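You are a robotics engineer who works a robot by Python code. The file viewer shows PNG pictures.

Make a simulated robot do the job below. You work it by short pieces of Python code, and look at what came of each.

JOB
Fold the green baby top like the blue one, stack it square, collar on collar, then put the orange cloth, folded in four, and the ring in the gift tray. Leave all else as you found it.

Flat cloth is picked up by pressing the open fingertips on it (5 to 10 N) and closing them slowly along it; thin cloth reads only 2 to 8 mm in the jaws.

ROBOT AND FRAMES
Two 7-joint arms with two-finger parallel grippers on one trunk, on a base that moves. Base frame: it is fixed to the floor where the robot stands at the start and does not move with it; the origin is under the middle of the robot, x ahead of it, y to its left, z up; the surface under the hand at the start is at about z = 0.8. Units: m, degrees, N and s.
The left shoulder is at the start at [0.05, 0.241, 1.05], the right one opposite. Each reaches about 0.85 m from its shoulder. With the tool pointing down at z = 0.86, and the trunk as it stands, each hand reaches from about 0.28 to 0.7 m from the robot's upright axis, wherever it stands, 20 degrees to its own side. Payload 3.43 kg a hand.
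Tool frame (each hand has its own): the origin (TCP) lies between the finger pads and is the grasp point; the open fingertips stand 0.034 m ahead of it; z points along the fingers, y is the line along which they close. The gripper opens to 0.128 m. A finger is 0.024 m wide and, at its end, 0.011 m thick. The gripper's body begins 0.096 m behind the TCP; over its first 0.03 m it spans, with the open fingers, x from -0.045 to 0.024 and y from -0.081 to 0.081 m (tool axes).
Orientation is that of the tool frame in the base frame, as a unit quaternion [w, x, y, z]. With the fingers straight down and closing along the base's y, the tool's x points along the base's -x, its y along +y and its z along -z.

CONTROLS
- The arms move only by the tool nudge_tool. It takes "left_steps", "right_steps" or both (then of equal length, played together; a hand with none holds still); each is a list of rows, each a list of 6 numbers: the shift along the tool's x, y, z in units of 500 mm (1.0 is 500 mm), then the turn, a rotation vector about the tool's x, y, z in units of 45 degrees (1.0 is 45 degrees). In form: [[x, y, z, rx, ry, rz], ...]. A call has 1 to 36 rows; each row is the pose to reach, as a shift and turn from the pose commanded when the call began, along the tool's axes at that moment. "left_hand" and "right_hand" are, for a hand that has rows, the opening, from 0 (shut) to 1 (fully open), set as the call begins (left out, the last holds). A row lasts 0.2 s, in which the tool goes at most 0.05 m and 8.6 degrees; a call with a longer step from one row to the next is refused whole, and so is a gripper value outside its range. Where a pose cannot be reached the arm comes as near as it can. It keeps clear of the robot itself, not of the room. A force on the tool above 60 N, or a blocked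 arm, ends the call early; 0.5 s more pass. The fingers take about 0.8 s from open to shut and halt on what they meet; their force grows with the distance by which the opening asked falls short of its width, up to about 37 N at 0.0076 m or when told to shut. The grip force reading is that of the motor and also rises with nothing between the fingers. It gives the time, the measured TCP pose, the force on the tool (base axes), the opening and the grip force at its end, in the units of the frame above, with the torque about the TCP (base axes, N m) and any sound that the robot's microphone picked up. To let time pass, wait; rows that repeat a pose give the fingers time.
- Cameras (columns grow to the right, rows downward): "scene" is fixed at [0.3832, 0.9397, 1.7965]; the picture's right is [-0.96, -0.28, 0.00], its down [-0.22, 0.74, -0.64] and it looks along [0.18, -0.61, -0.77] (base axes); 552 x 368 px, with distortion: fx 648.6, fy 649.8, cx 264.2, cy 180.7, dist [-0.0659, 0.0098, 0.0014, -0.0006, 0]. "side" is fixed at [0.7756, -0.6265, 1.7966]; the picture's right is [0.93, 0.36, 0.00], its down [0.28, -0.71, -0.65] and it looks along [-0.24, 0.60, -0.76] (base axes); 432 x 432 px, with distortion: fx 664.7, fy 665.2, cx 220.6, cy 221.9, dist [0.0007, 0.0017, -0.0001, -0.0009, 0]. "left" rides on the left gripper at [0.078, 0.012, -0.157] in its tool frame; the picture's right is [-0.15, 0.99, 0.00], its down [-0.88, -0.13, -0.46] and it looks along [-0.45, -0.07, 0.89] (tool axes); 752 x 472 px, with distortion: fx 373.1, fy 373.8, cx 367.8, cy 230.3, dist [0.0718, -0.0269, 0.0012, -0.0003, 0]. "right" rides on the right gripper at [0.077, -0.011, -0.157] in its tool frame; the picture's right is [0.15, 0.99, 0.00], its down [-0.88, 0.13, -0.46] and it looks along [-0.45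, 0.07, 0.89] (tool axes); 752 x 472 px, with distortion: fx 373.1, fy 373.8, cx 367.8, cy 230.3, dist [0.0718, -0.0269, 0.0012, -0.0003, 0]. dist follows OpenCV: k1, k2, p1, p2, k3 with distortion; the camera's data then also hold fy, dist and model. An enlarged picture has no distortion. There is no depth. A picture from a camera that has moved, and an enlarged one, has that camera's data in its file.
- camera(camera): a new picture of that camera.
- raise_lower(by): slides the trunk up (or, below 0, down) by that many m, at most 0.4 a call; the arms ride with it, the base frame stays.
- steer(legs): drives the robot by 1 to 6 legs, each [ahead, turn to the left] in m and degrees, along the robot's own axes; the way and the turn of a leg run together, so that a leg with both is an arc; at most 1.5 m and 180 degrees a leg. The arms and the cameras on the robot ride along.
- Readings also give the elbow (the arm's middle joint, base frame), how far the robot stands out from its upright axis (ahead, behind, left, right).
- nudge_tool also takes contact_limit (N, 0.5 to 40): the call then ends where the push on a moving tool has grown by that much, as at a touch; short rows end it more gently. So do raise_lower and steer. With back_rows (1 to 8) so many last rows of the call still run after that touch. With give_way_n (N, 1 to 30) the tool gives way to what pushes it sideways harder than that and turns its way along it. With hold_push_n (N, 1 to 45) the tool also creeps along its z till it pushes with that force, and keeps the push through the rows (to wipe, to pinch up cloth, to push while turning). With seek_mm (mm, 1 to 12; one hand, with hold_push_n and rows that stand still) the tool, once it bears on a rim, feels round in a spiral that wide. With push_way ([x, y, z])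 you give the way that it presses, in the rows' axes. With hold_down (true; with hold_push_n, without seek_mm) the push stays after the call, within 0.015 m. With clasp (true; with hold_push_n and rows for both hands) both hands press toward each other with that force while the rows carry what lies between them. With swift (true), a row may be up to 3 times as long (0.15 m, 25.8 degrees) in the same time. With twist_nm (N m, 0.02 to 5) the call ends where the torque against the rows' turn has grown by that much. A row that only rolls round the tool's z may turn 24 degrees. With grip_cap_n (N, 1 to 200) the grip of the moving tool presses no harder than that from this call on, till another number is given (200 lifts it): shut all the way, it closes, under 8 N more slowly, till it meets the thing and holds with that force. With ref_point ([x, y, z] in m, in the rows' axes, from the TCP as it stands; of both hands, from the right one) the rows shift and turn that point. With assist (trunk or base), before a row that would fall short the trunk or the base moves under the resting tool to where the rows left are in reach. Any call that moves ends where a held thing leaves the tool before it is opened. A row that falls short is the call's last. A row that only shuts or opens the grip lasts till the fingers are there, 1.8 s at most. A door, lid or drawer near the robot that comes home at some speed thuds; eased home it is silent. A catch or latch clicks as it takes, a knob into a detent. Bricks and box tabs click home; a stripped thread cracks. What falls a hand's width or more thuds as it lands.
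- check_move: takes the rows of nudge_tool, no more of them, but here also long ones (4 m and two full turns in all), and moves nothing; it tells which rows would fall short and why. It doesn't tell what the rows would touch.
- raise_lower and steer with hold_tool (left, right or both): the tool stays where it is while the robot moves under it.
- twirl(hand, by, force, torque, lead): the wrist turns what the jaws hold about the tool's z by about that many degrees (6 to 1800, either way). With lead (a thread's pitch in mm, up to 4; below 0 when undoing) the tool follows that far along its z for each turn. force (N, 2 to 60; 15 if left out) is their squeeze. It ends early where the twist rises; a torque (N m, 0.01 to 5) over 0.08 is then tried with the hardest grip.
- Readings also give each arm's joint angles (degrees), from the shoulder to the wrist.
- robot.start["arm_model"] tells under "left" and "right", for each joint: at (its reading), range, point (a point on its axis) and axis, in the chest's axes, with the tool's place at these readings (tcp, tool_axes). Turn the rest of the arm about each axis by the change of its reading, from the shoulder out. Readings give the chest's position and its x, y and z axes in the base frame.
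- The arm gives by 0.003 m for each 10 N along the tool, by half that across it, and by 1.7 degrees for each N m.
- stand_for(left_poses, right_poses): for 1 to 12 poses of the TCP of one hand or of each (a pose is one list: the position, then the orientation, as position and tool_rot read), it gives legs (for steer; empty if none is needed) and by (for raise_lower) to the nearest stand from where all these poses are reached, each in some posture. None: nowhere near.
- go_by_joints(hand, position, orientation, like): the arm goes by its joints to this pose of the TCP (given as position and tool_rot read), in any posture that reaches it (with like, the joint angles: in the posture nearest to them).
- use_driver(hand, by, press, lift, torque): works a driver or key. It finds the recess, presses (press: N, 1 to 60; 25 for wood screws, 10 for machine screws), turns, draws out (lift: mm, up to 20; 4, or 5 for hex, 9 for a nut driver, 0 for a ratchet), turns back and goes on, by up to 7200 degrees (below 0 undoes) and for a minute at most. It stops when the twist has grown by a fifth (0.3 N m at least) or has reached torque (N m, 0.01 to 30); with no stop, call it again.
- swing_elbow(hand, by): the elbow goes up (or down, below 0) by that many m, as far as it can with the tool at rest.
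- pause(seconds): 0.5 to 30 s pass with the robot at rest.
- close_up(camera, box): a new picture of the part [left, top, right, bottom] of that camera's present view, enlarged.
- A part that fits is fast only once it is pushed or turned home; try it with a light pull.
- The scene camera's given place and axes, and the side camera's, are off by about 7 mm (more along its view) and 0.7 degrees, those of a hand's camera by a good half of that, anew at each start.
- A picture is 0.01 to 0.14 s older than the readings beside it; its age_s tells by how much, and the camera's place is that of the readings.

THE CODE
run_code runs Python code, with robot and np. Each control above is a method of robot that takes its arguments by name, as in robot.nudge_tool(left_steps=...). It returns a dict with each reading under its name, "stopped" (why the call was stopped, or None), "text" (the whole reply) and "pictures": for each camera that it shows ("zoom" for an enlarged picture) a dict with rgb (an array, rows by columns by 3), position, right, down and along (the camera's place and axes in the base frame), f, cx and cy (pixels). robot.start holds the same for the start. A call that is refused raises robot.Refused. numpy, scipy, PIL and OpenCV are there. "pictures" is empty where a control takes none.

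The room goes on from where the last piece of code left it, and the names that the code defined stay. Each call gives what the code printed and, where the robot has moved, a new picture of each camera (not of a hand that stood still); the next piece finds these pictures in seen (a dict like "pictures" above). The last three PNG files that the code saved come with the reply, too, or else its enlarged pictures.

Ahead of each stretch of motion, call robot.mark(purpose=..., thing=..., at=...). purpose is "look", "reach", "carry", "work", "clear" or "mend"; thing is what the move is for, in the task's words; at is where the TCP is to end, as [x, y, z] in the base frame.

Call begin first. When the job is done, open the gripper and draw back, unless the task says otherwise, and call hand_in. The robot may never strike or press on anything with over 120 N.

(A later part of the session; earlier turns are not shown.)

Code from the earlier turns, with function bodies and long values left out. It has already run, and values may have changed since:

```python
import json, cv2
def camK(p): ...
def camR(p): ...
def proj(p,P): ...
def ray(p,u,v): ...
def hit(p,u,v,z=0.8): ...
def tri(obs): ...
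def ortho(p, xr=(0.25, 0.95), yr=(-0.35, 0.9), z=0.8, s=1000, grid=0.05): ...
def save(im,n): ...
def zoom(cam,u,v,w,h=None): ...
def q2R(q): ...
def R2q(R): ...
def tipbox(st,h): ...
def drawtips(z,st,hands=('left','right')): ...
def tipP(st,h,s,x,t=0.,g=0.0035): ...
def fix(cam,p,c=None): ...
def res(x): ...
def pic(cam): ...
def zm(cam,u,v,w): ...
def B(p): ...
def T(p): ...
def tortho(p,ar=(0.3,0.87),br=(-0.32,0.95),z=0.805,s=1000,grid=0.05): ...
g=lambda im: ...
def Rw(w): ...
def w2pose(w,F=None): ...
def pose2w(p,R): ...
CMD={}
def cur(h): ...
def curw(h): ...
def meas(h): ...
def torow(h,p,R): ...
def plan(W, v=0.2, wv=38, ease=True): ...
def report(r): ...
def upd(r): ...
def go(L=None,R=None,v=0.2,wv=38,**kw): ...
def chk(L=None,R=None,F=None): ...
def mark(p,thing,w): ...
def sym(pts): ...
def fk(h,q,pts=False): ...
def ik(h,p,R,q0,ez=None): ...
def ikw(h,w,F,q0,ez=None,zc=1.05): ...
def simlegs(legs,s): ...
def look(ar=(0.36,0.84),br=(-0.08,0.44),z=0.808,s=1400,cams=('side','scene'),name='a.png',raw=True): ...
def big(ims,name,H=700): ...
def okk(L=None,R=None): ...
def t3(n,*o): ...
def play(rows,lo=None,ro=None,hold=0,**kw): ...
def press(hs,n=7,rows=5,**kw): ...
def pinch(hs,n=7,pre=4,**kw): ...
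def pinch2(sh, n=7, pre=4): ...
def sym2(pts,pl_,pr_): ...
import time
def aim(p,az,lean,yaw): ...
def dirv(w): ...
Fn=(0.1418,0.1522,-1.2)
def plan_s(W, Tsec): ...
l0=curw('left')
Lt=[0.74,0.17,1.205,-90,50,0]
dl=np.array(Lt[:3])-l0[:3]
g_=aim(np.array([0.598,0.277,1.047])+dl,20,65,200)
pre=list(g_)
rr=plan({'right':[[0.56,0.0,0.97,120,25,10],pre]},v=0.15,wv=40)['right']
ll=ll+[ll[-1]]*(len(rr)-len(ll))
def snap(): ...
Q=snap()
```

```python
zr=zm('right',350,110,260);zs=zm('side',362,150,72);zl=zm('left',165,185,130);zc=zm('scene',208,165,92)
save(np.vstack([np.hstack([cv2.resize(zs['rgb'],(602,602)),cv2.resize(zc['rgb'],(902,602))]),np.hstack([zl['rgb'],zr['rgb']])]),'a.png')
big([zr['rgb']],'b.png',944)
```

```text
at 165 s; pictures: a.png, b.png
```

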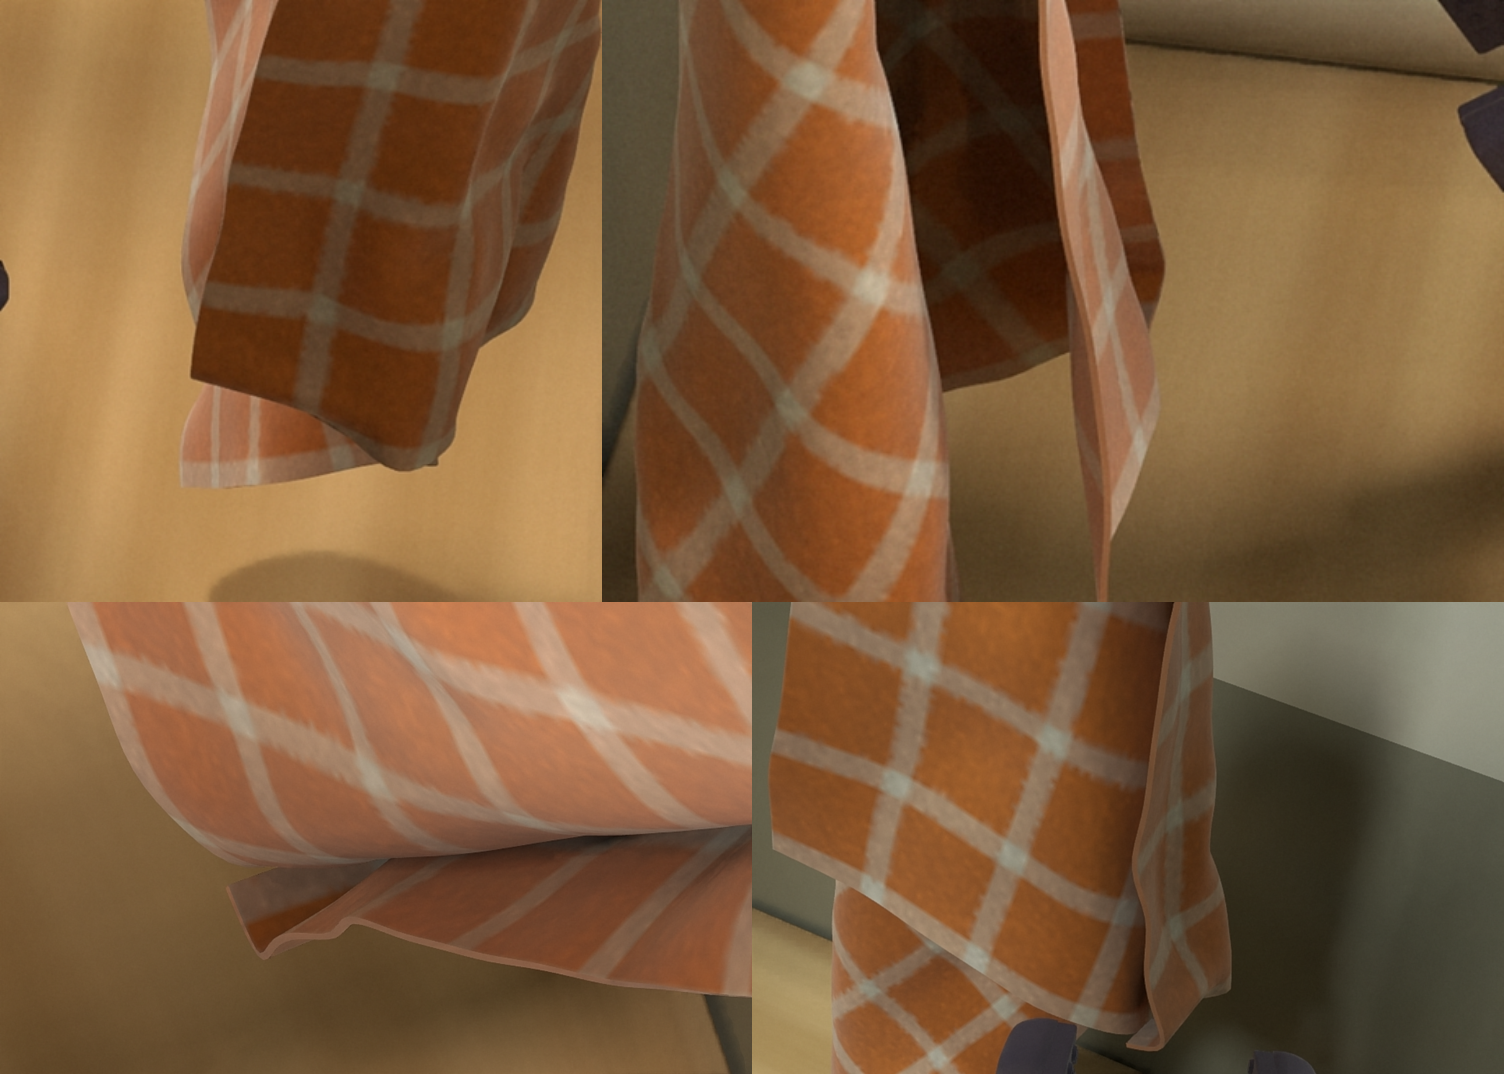

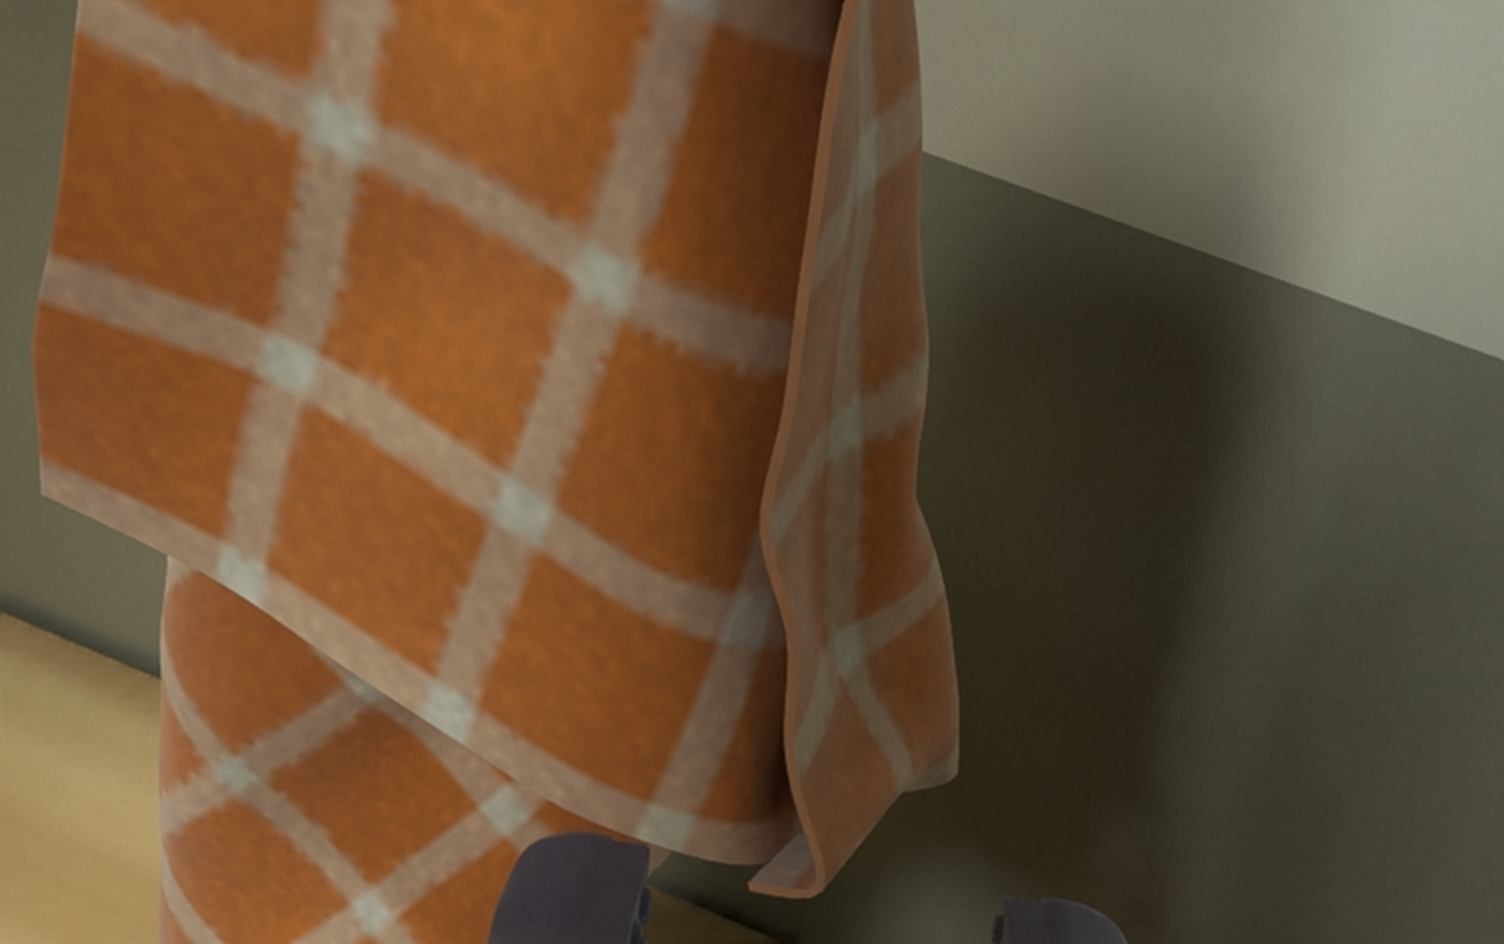

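```python
ks=432/602
t3('corner',(zr,375,443),(zl,228,284));t3('bend',(zr,410,446),(zl,264,356),(zs,191*ks,378*ks));t3('kink',(zr,382,260),(zl,352,318))
t3('x11',(zr,422,328),(zs,320*ks,315*ks));t3('x12',(zr,422,216),(zs,350*ks,192*ks));t3('e1',(zr,398,388),(zs,203*ks,297*ks));t3('e2',(zr,385,265),(zs,227*ks,175*ks))
t3('bot1',(zr,452,392),(zs,307*ks,410*ks))
t3('Lflap w2',(zr,222,356),(zl,100,66));t3('Lflap w3',(zr,332,412),(zl,235,253));t3('Lflap 21',(zr,260,256),(zl,237,115));t3('Lflap 31',(zr,372,308),(zl,305,250));t3('Lflap 22',(zr,302,140),(zl,372,178))
print(curw('right'))
```

```text
corner [0.7053 0.1528 0.9622] [0.0009, 0.0009]
bend [0.7049 0.1425 0.9667] [0.0005, 0.001, 0.0007]
kink [0.7028 0.1561 1.0168] [0.0014, 0.0014]
x11 [0.7298 0.1523 0.9817] [0.0006, 0.0006]
x12 [0.7303 0.1569 1.0121] [0.0002, 0.0002]
e1 [0.7047 0.148  0.9844] [0.0003, 0.0003]
e2 [0.7051 0.1544 1.0145] [0.0008, 0.0008]
bot1 [0.731  0.1417 0.9642] [0.0007, 0.0007]
Lflap w2 [0.6971 0.1913 0.9785] [0.0008, 0.0008]
Lflap w3 [0.7031 0.1614 0.9719] [0.002, 0.002]
Lflap 21 [0.7025 0.1845 1.0064] [0.001, 0.001]
Lflap 31 [0.7078 0.1608 0.9981] [0.0031, 0.0031]
Lflap 22 [0.7057 0.1773 1.0352] [0.0012, 0.0012]
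[   0.6542    0.1252    1.0069 -159.8966   61.1927   22.3202]
at 165 s; pictures: none, as the robot has not moved
```

```python
g1=aim([0.700,0.1365,0.985],20,65,200);g2=aim([0.7265,0.146,0.972],20,65,200)
mark('reach','orange cloth',g2)
r=go(None,[g1,g2],v=0.04)
zr=zm('right',350,150,260);zs=zm('side',362,150,72);zl=zm('left',165,185,180);zc=zm('scene',208,165,92)
save(np.vstack([np.hstack([cv2.resize(zs['rgb'],(602,602)),cv2.resize(zc['rgb'],(902,602))]),np.hstack([zl['rgb'],zr['rgb']])]),'a.png')
```

```text
t=167.8 stop=None
 left w=[0.74, 0.171, 1.206, -89.965, 50.167, 0.277] F=[-2.1, -0.2, 1.8] open=0.0020 g=37.2 j=[132, 10, -87, 71, 81, -90, -29]
 right w=[0.726, 0.145, 0.971, -160.062, 61.165, 22.335] F=[0.5, -1.6, 1.0] open=0.0299 g=0.0 j=[99, 31, -93, 118, 34, -67, -98] 
  right joints allow a turn about the tool's z of: [270.0, -140.0]
at 168 s; pictures: scene, right, side, a.png
```

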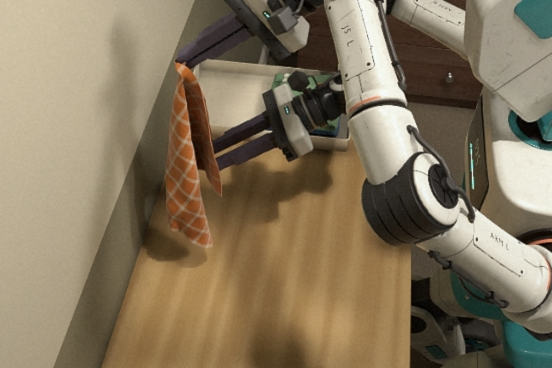

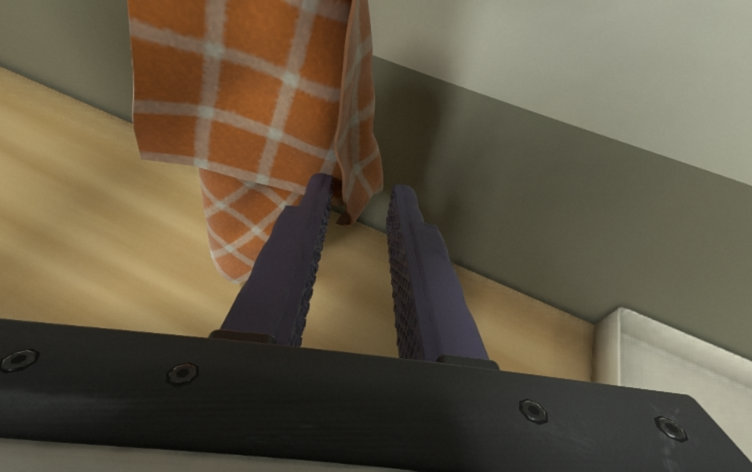

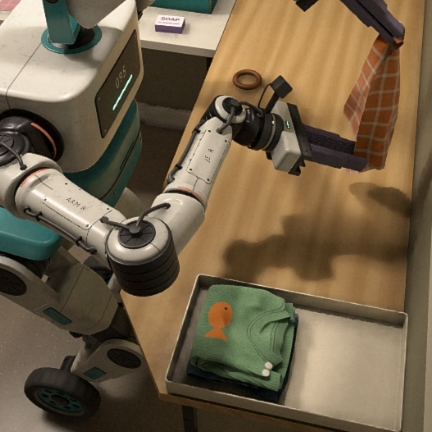

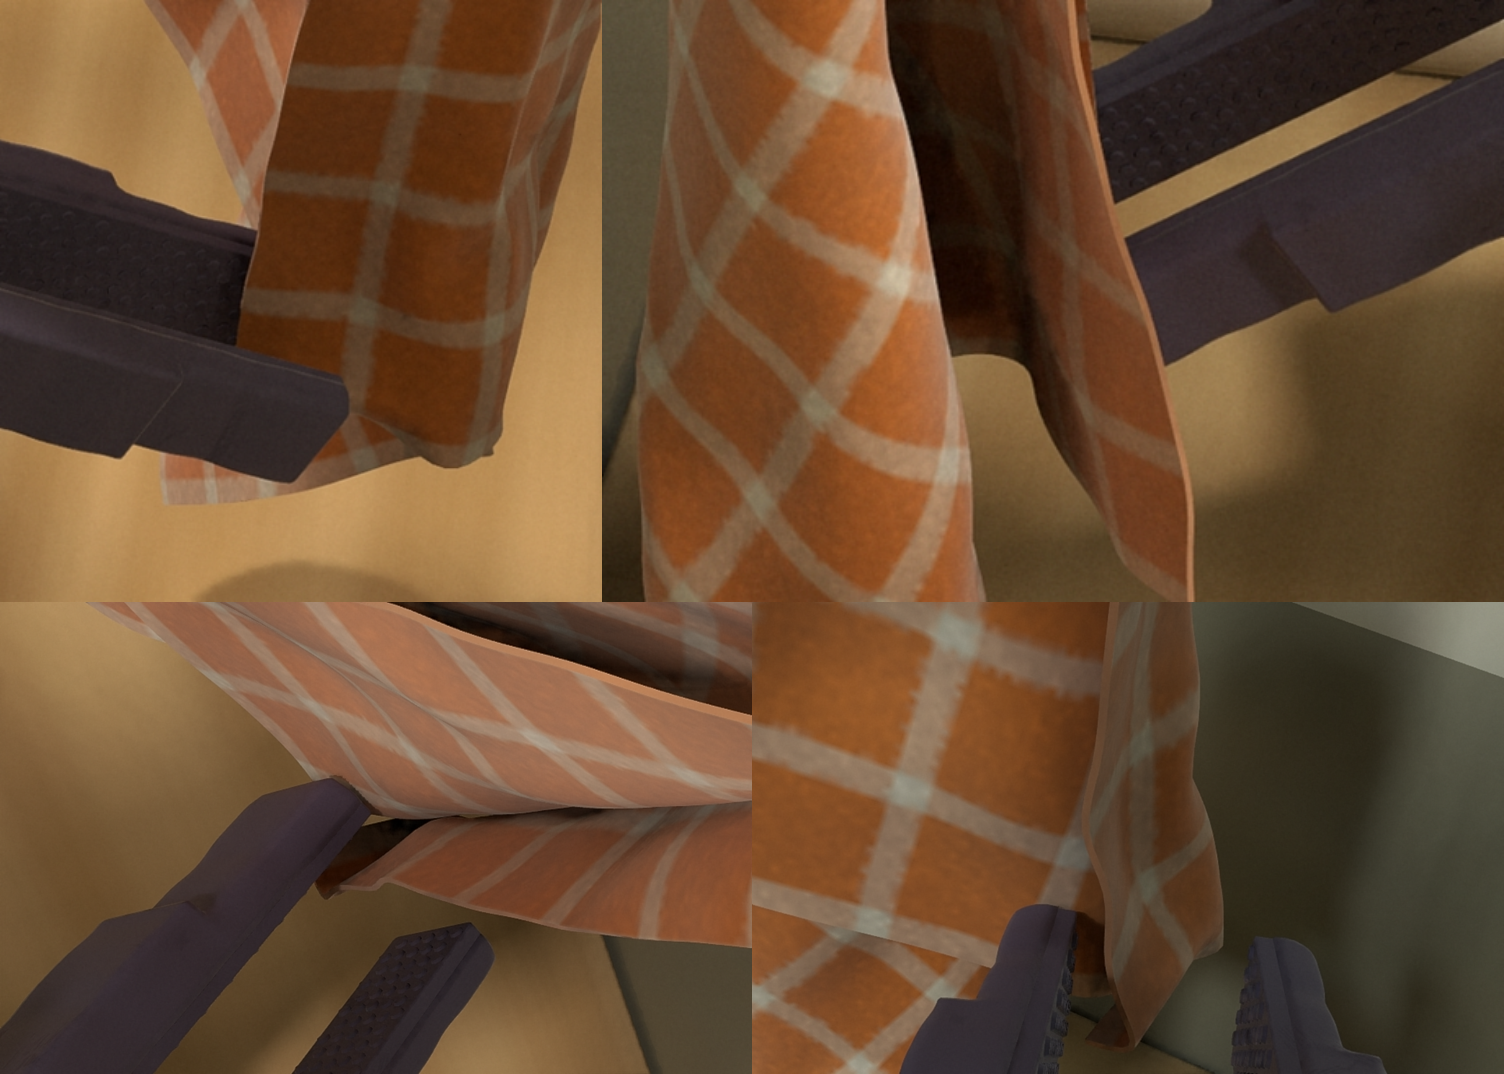

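```python
t3('bend',(zr,381,443),(zl,330,295));t3('e1',(zr,352,342),(zs,245*ks,300*ks))
g3=aim([0.734,0.151,0.969],20,65,200)
r=go(None,[g3],v=0.03)
r=play({'right':[curw('right')]},ro=0.0,hold=4,grip_cap_n=30)
zr=zm('right',350,150,260);zs=zm('side',362,150,72);zl=zm('left',165,185,180);zc=zm('scene',208,165,92)
save(np.vstack([np.hstack([cv2.resize(zs['rgb'],(602,602)),cv2.resize(zc['rgb'],(902,602))]),np.hstack([zl['rgb'],zr['rgb']])]),'a.png')
```

```text
bend [0.7134 0.1448 0.9673] [0.0007, 0.0007]
e1 [0.7148 0.1515 0.9856] [0.0026, 0.0026]
t=170.1 stop=None
 left w=[0.74, 0.171, 1.206, -89.965, 50.167, 0.277] F=[-2.1, -0.1, 1.8] open=0.0020 g=36.8 j=[132, 10, -87, 71, 81, -90, -29]
 right w=[0.734, 0.151, 0.969, -160.062, 61.165, 22.335] F=[0.1, -0.4, 0.9] open=0.0299 g=0.0 j=[99, 29, -93, 116, 34, -67, -98] 
  right joints allow a turn about the tool's z of: [270.0, -130.0]
t=172.3 stop=None
 left w=[0.74, 0.171, 1.206, -89.965, 50.167, 0.277] F=[-1.7, -0.2, 1.7] open=0.0020 g=36.9 j=[132, 10, -87, 71, 81, -90, -29]
 right w=[0.734, 0.151, 0.969, -160.49, 61.17, 21.86] F=[-0.6, -0.4, 0.2] open=0.0019 g=36.7 j=[99, 29, -93, 116, 34, -67, -98] 
  left_mean force: [-2.02, -0.48, 1.77] | right_mean force: [-0.45, -0.54, 0.39] | right joints allow a turn about the tool's z of: [270.0, -130.0]
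at 172 s; pictures: scene, right, side, a.png
```

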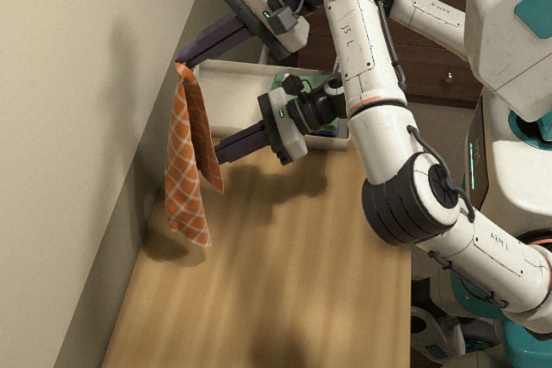

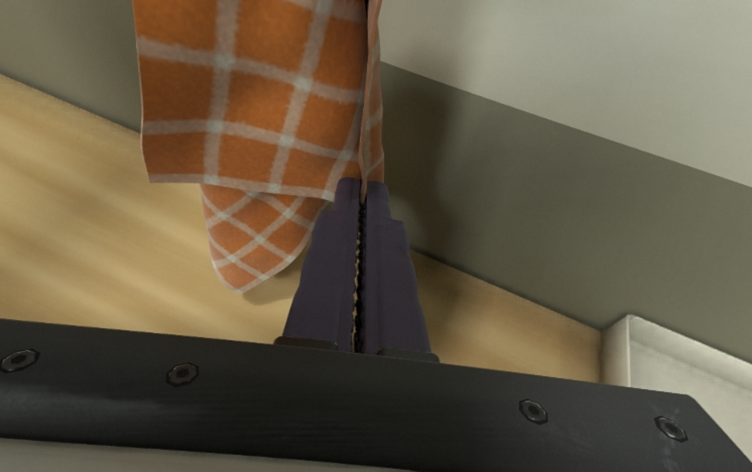

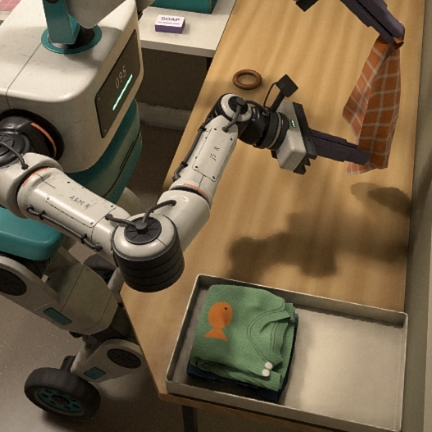

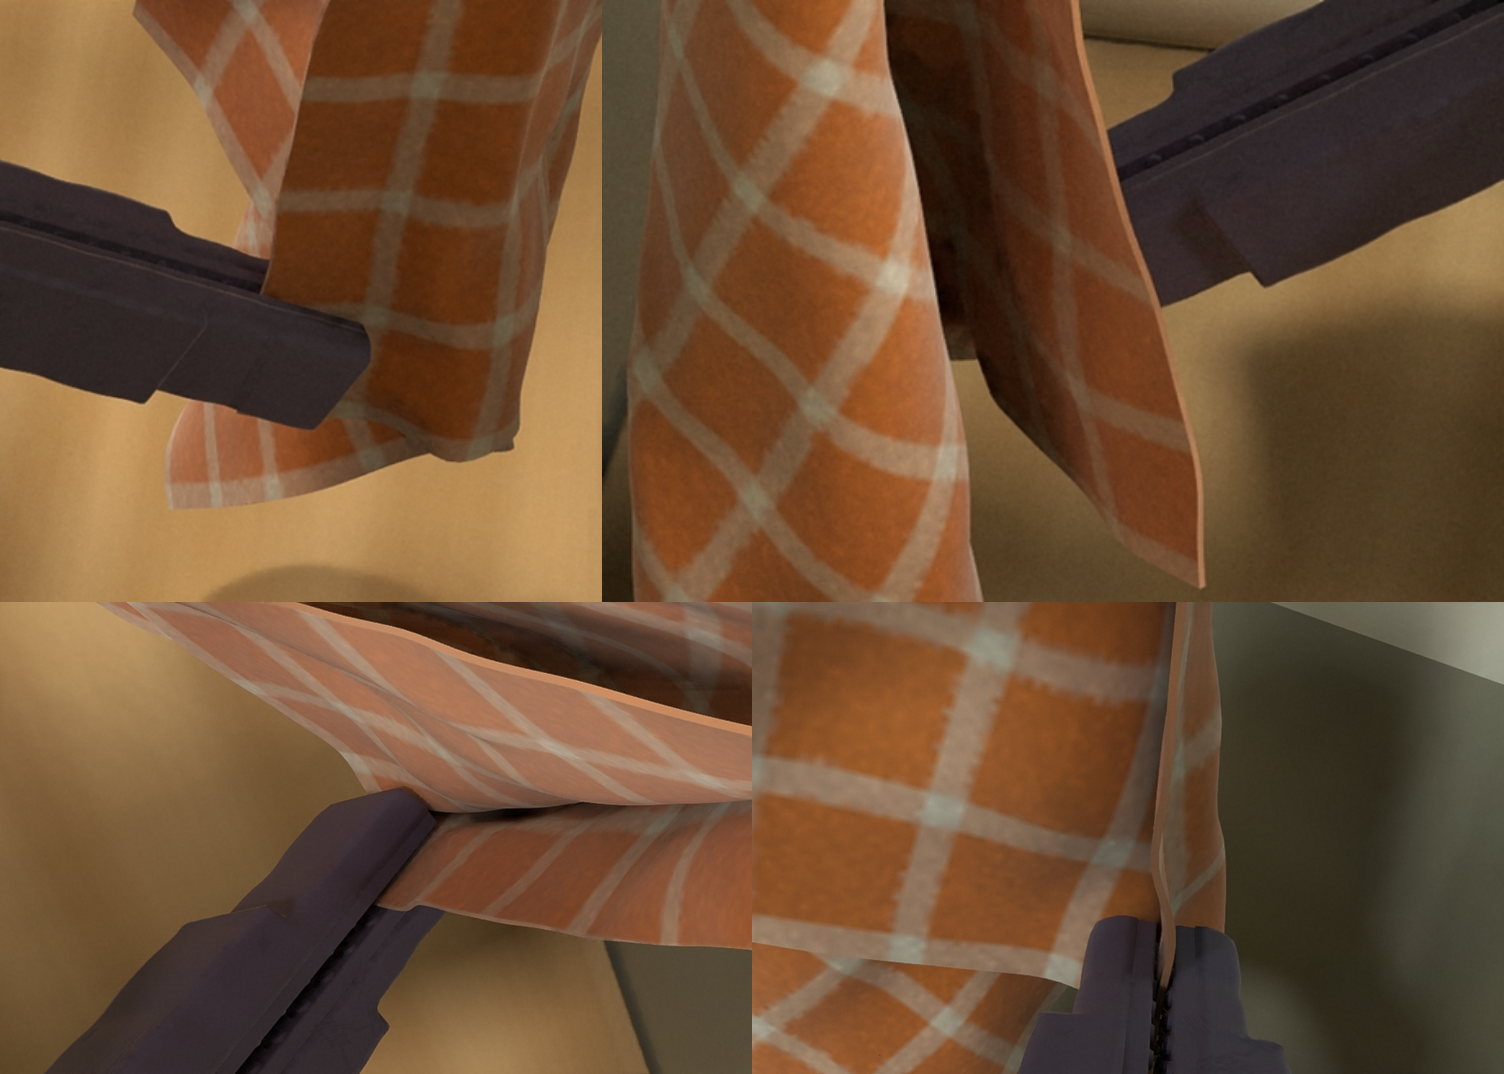

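```python
l0=curw('left');r0=curw('right');r0[3]%=360
m0=(l0[:3]+r0[:3])/2;d0=l0[:3]-r0[:3];D0=np.linalg.norm(d0);m1=np.array([0.70,0.17,1.125]);th0=np.arctan2(d0[2],d0[1])
L=[];R=[]
for s in (0.25,0.5,0.75,1.0):
    th=th0*(1-s);d=np.array([0,np.cos(th),np.sin(th)])*(D0-0.006*np.sin(np.pi*s));m=m0+(m1-m0)*s
    L.append(np.r_[m+d/2,l0[3:]+(np.array([-90,40,-22])-l0[3:])*s]);R.append(np.r_[m-d/2,r0[3:]+(np.array([90,40,12])-r0[3:])*s])
print(D0)
if okk(L,R):
    mark('work','orange cloth',R[-1])
    r=go(L,R,v=0.1,wv=32)
    time.sleep(1.5)
    big([zm('side',340,110,220)['rgb'],zm('scene',230,170,400)['rgb']],'b.png',600)
```

```text
0.2376840791609888
every row is in reach
t=176.6 stop=None
 left w=[0.697, 0.271, 1.129, -91.831, 39.56, -25.894] F=[-1.8, -32.3, 4.9] open=0.0020 g=37.1 j=[118, 47, -76, 100, 95, -77, -32]
 right w=[0.696, 0.068, 1.123, 92.989, 38.779, 14.152] F=[-0.7, 30.9, -4.0] open=0.0020 g=37.4 j=[109, 28, -63, 93, 80, -96, -30] 
  left joints allow a turn about the tool's z of: [140.0, -200.0] | right joints allow a turn about the tool's z of: [200.0, -140.0]
at 178 s; pictures: scene, right, left, side, b.png
```

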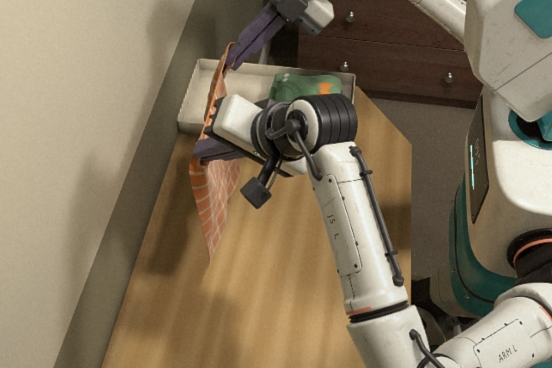

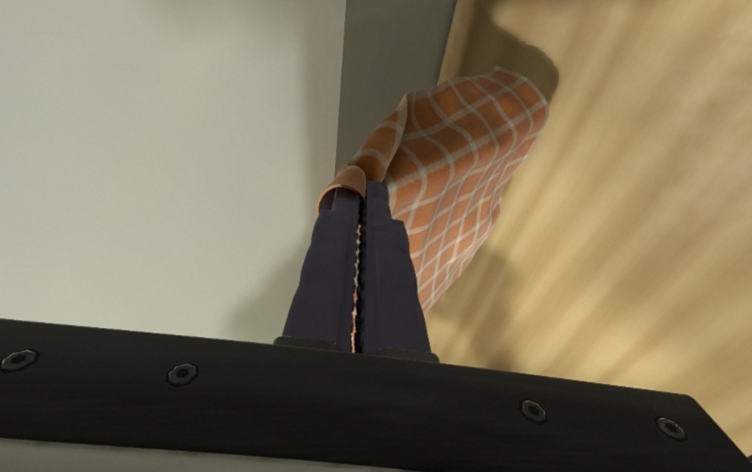

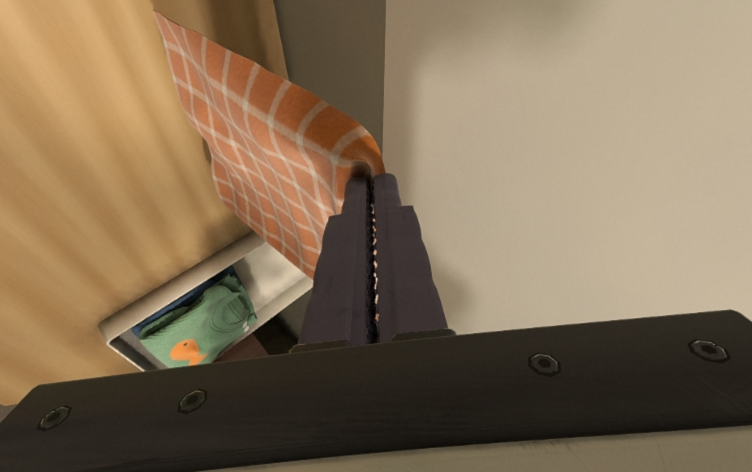

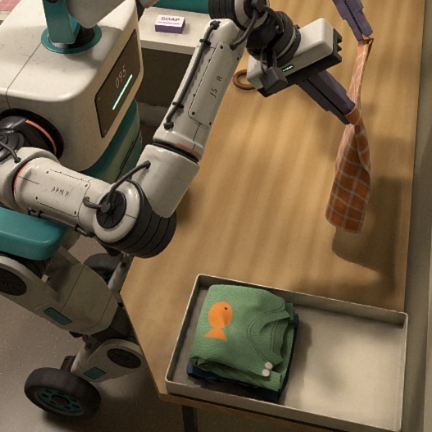

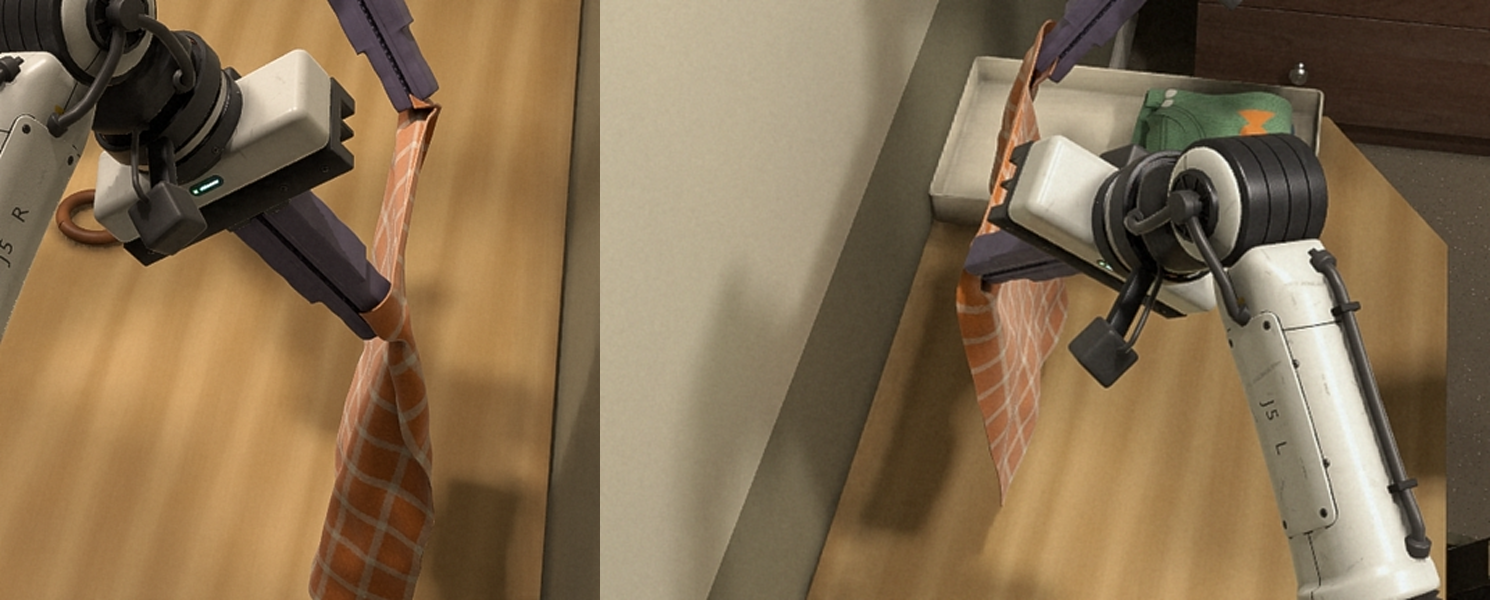

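```python
CMD['left']=w2pose(L[-1]);CMD['right']=w2pose(R[-1])
Lm=[[0.70,0.262,1.125,-90,40,-22],[0.70,0.264,1.125,-90,40,-22],[0.70,0.272,1.125,-90,40,-22],[0.70,0.281,1.125,-90,40,-22]]
Rm=[[0.70,0.078,1.125,95,40,12],[0.70,0.076,1.125,140,38,10],[0.70,0.068,1.125,185,36,5],[0.70,0.059,1.125,218,35,0]]
if okk(Lm,Rm):
    mark('mend','orange cloth',Rm[-1])
    r=go(Lm,Rm,v=0.08,wv=40)
    time.sleep(1.5)
    big([zm('side',340,110,220)['rgb'],zm('scene',230,170,400)['rgb']],'b.png',600)
```

```text
every row is in reach
t=183.3 stop=None
 left w=[0.699, 0.28, 1.124, -89.929, 39.811, -22.187] F=[-0.9, -1.0, 1.5] open=0.0022 g=36.5 j=[119, 47, -78, 100, 94, -79, -30]
 right w=[0.7, 0.06, 1.126, -141.629, 34.881, -0.124] F=[-0.7, 0.2, 0.0] open=0.0019 g=36.9 j=[118, 19, -73, 81, 82, -103, -160] 
  left joints allow a turn about the tool's z of: [140.0, -200.0] | right joints allow a turn about the tool's z of: [330.0, -10.0]
at 184 s; pictures: scene, right, left, side, b.png
```

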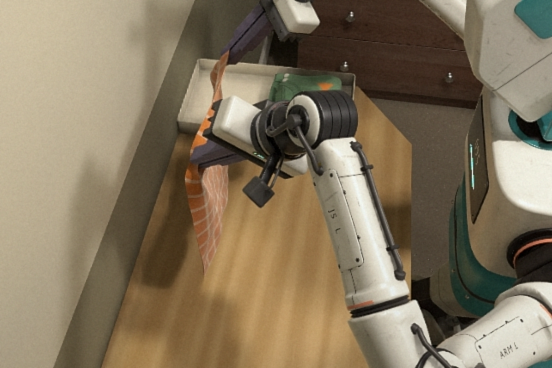

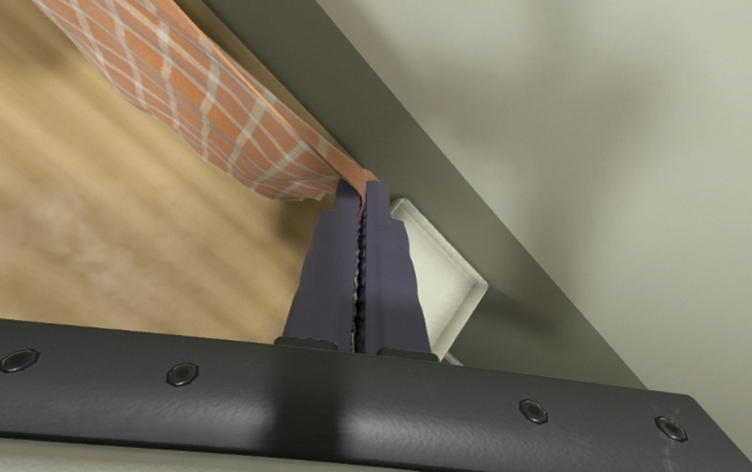

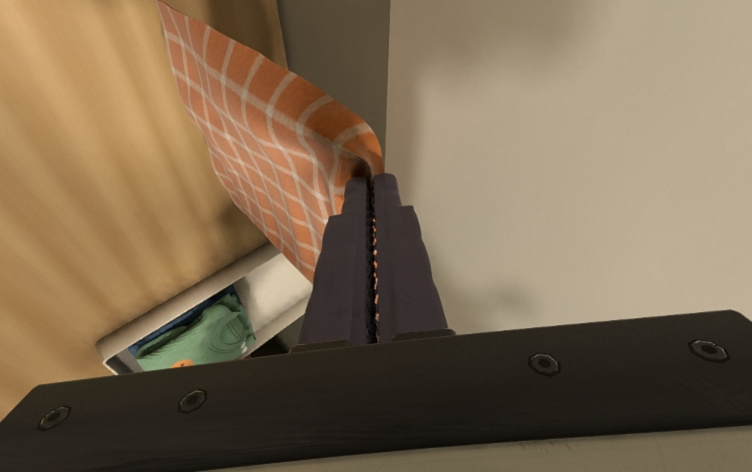

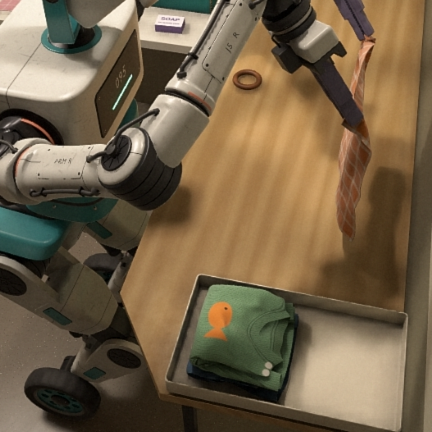

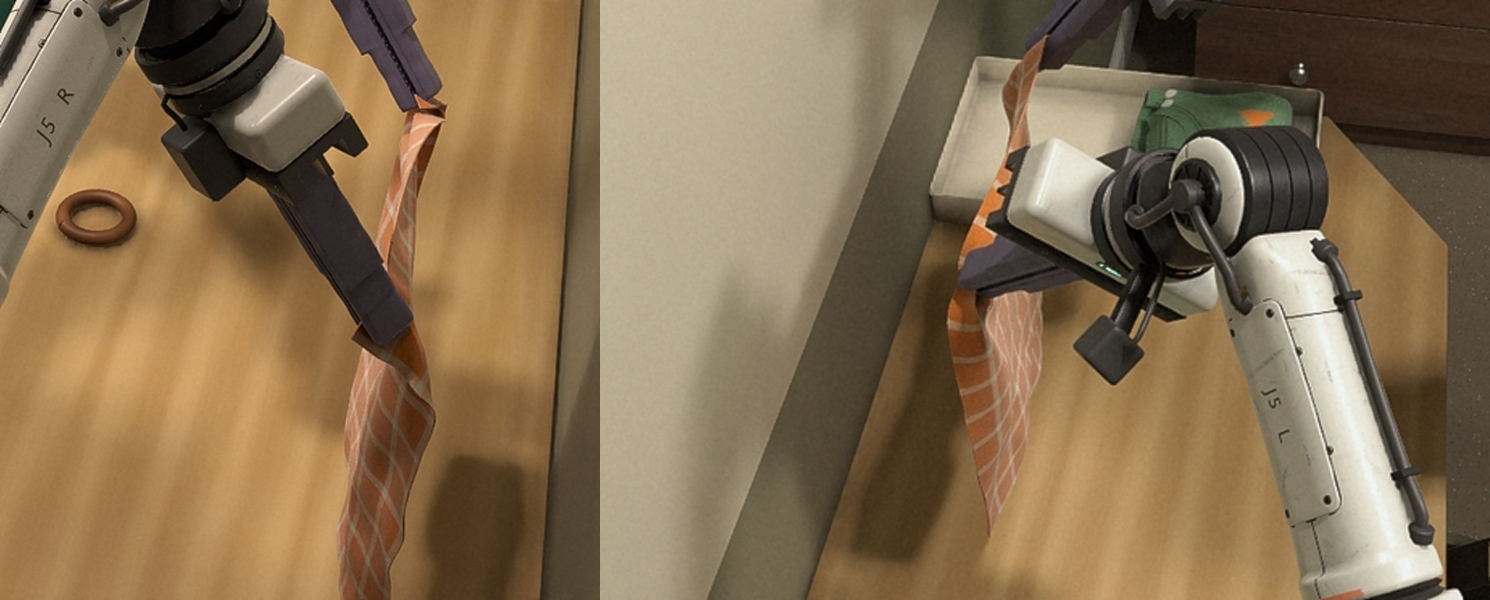

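```python
S=pic('side');C=pic('scene');pl=pic('left');pr=pic('right')
zs=zm('side',350,215,72);zc=zm('scene',205,250,92);zl=zm('left',200,90,280);zr=zm('right',290,170,200)
save(np.vstack([np.hstack([cv2.resize(zs['rgb'],(602,602)),cv2.resize(zc['rgb'],(902,602))]),np.hstack([zl['rgb'],zr['rgb']])]),'a.png')
```

```text
at 184 s; pictures: a.png
```

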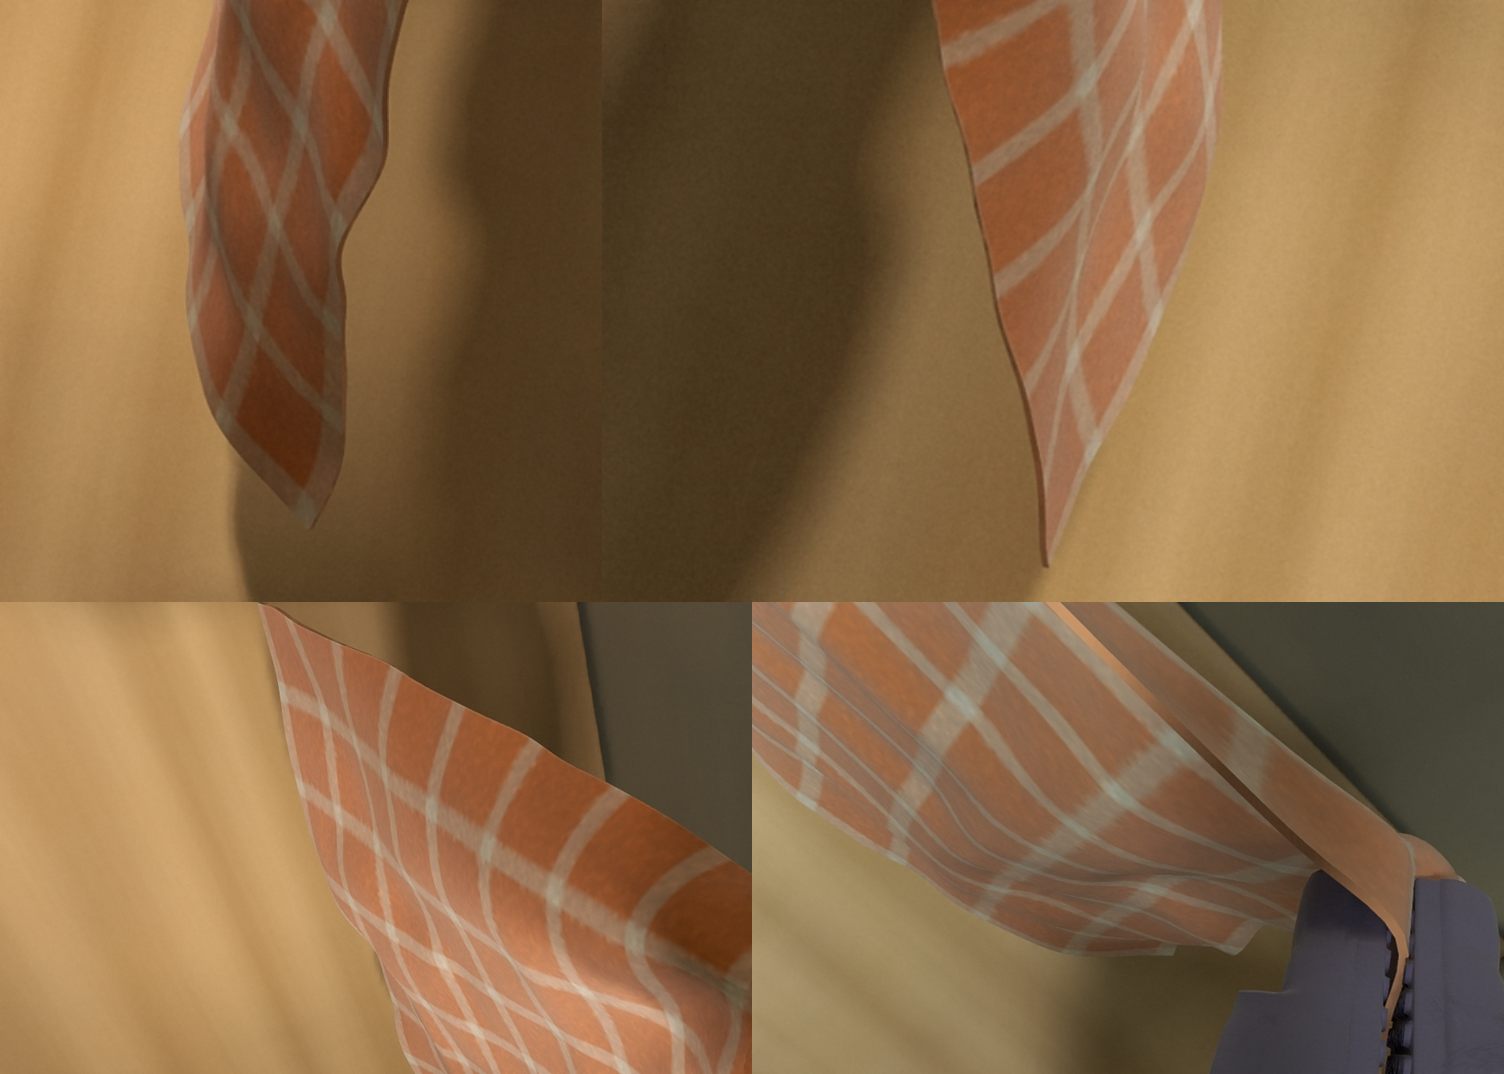

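```python
ks=432/602;kc=368/602
t3('C4',(zc,(1046-602)*kc,567*kc),(zl,259,1));t3('C3',(zs,312*ks,527*ks),(zr,1174-752,955-602))
def pair(pts,sep=0.222,c=0.17):
    return [[a,c+sep/2,z,-90,pa,-18] for a,z,pa in pts],[[a,c-sep/2,z,212,pa*0.9,0] for a,z,pa in pts]
L,R=pair([(0.745,1.095,38),(0.735,1.06,38),(0.69,1.015,35),(0.60,0.94,27),(0.53,0.88,17),(0.495,0.86,10)])
L2,R2=pair([(0.53,0.915,5),(0.60,0.895,-8),(0.66,0.83,-15)])
okk(L+L2,R+R2)
```

```text
C4 [0.6986 0.3196 0.8805] [0.0016, 0.0016]
C3 [0.735  0.0405 0.8636] [0.0011, 0.0011]
every row is in reach
at 184 s; pictures: scene, side
```

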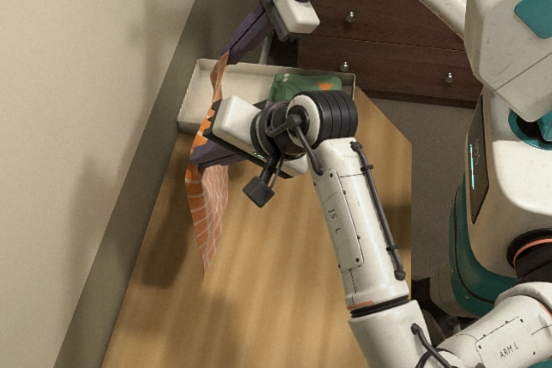

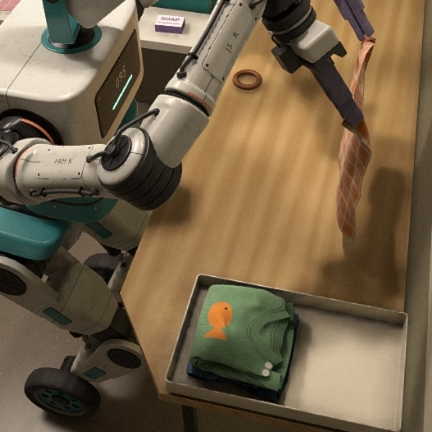

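```python
L,R=pair([(0.745,1.09,38),(0.73,1.05,38),(0.68,1.005,35),(0.59,0.93,27),(0.515,0.875,16),(0.465,0.855,7)])
for i,w in enumerate(R): w[0]-=[0.005,0.01,0.014,0.016,0.016,0.016][i];w[2]+=[0.012,0.012,0.008,0.003,0,0][i]
if okk(L,R):
    mark('work','orange cloth',L[-1])
    r=go(L,R,v=0.12)
    V=look(cams=('side','scene','left','right'),br=(-0.05,0.40),ar=(0.40,0.78),s=1500,z=0.804)
```

```text
every row is in reach
t=188.6 stop=None
 left w=[0.465, 0.281, 0.856, -89.97, 7.045, -17.977] F=[-2.1, 0.7, 0.2] open=0.0020 g=37.0 j=[103, 62, -89, 140, 100, -75, -10]
 right w=[0.449, 0.06, 0.855, -148.136, 6.543, 0.082] F=[0.4, 0.4, -0.7] open=0.0019 g=37.3 j=[96, 30, -79, 132, 97, -98, -111] 
  left joints allow a turn about the tool's z of: [160.0, -180.0] | right joints allow a turn about the tool's z of: [330.0, -60.0]
at 189 s; pictures: scene, right, left, side, a.png
```

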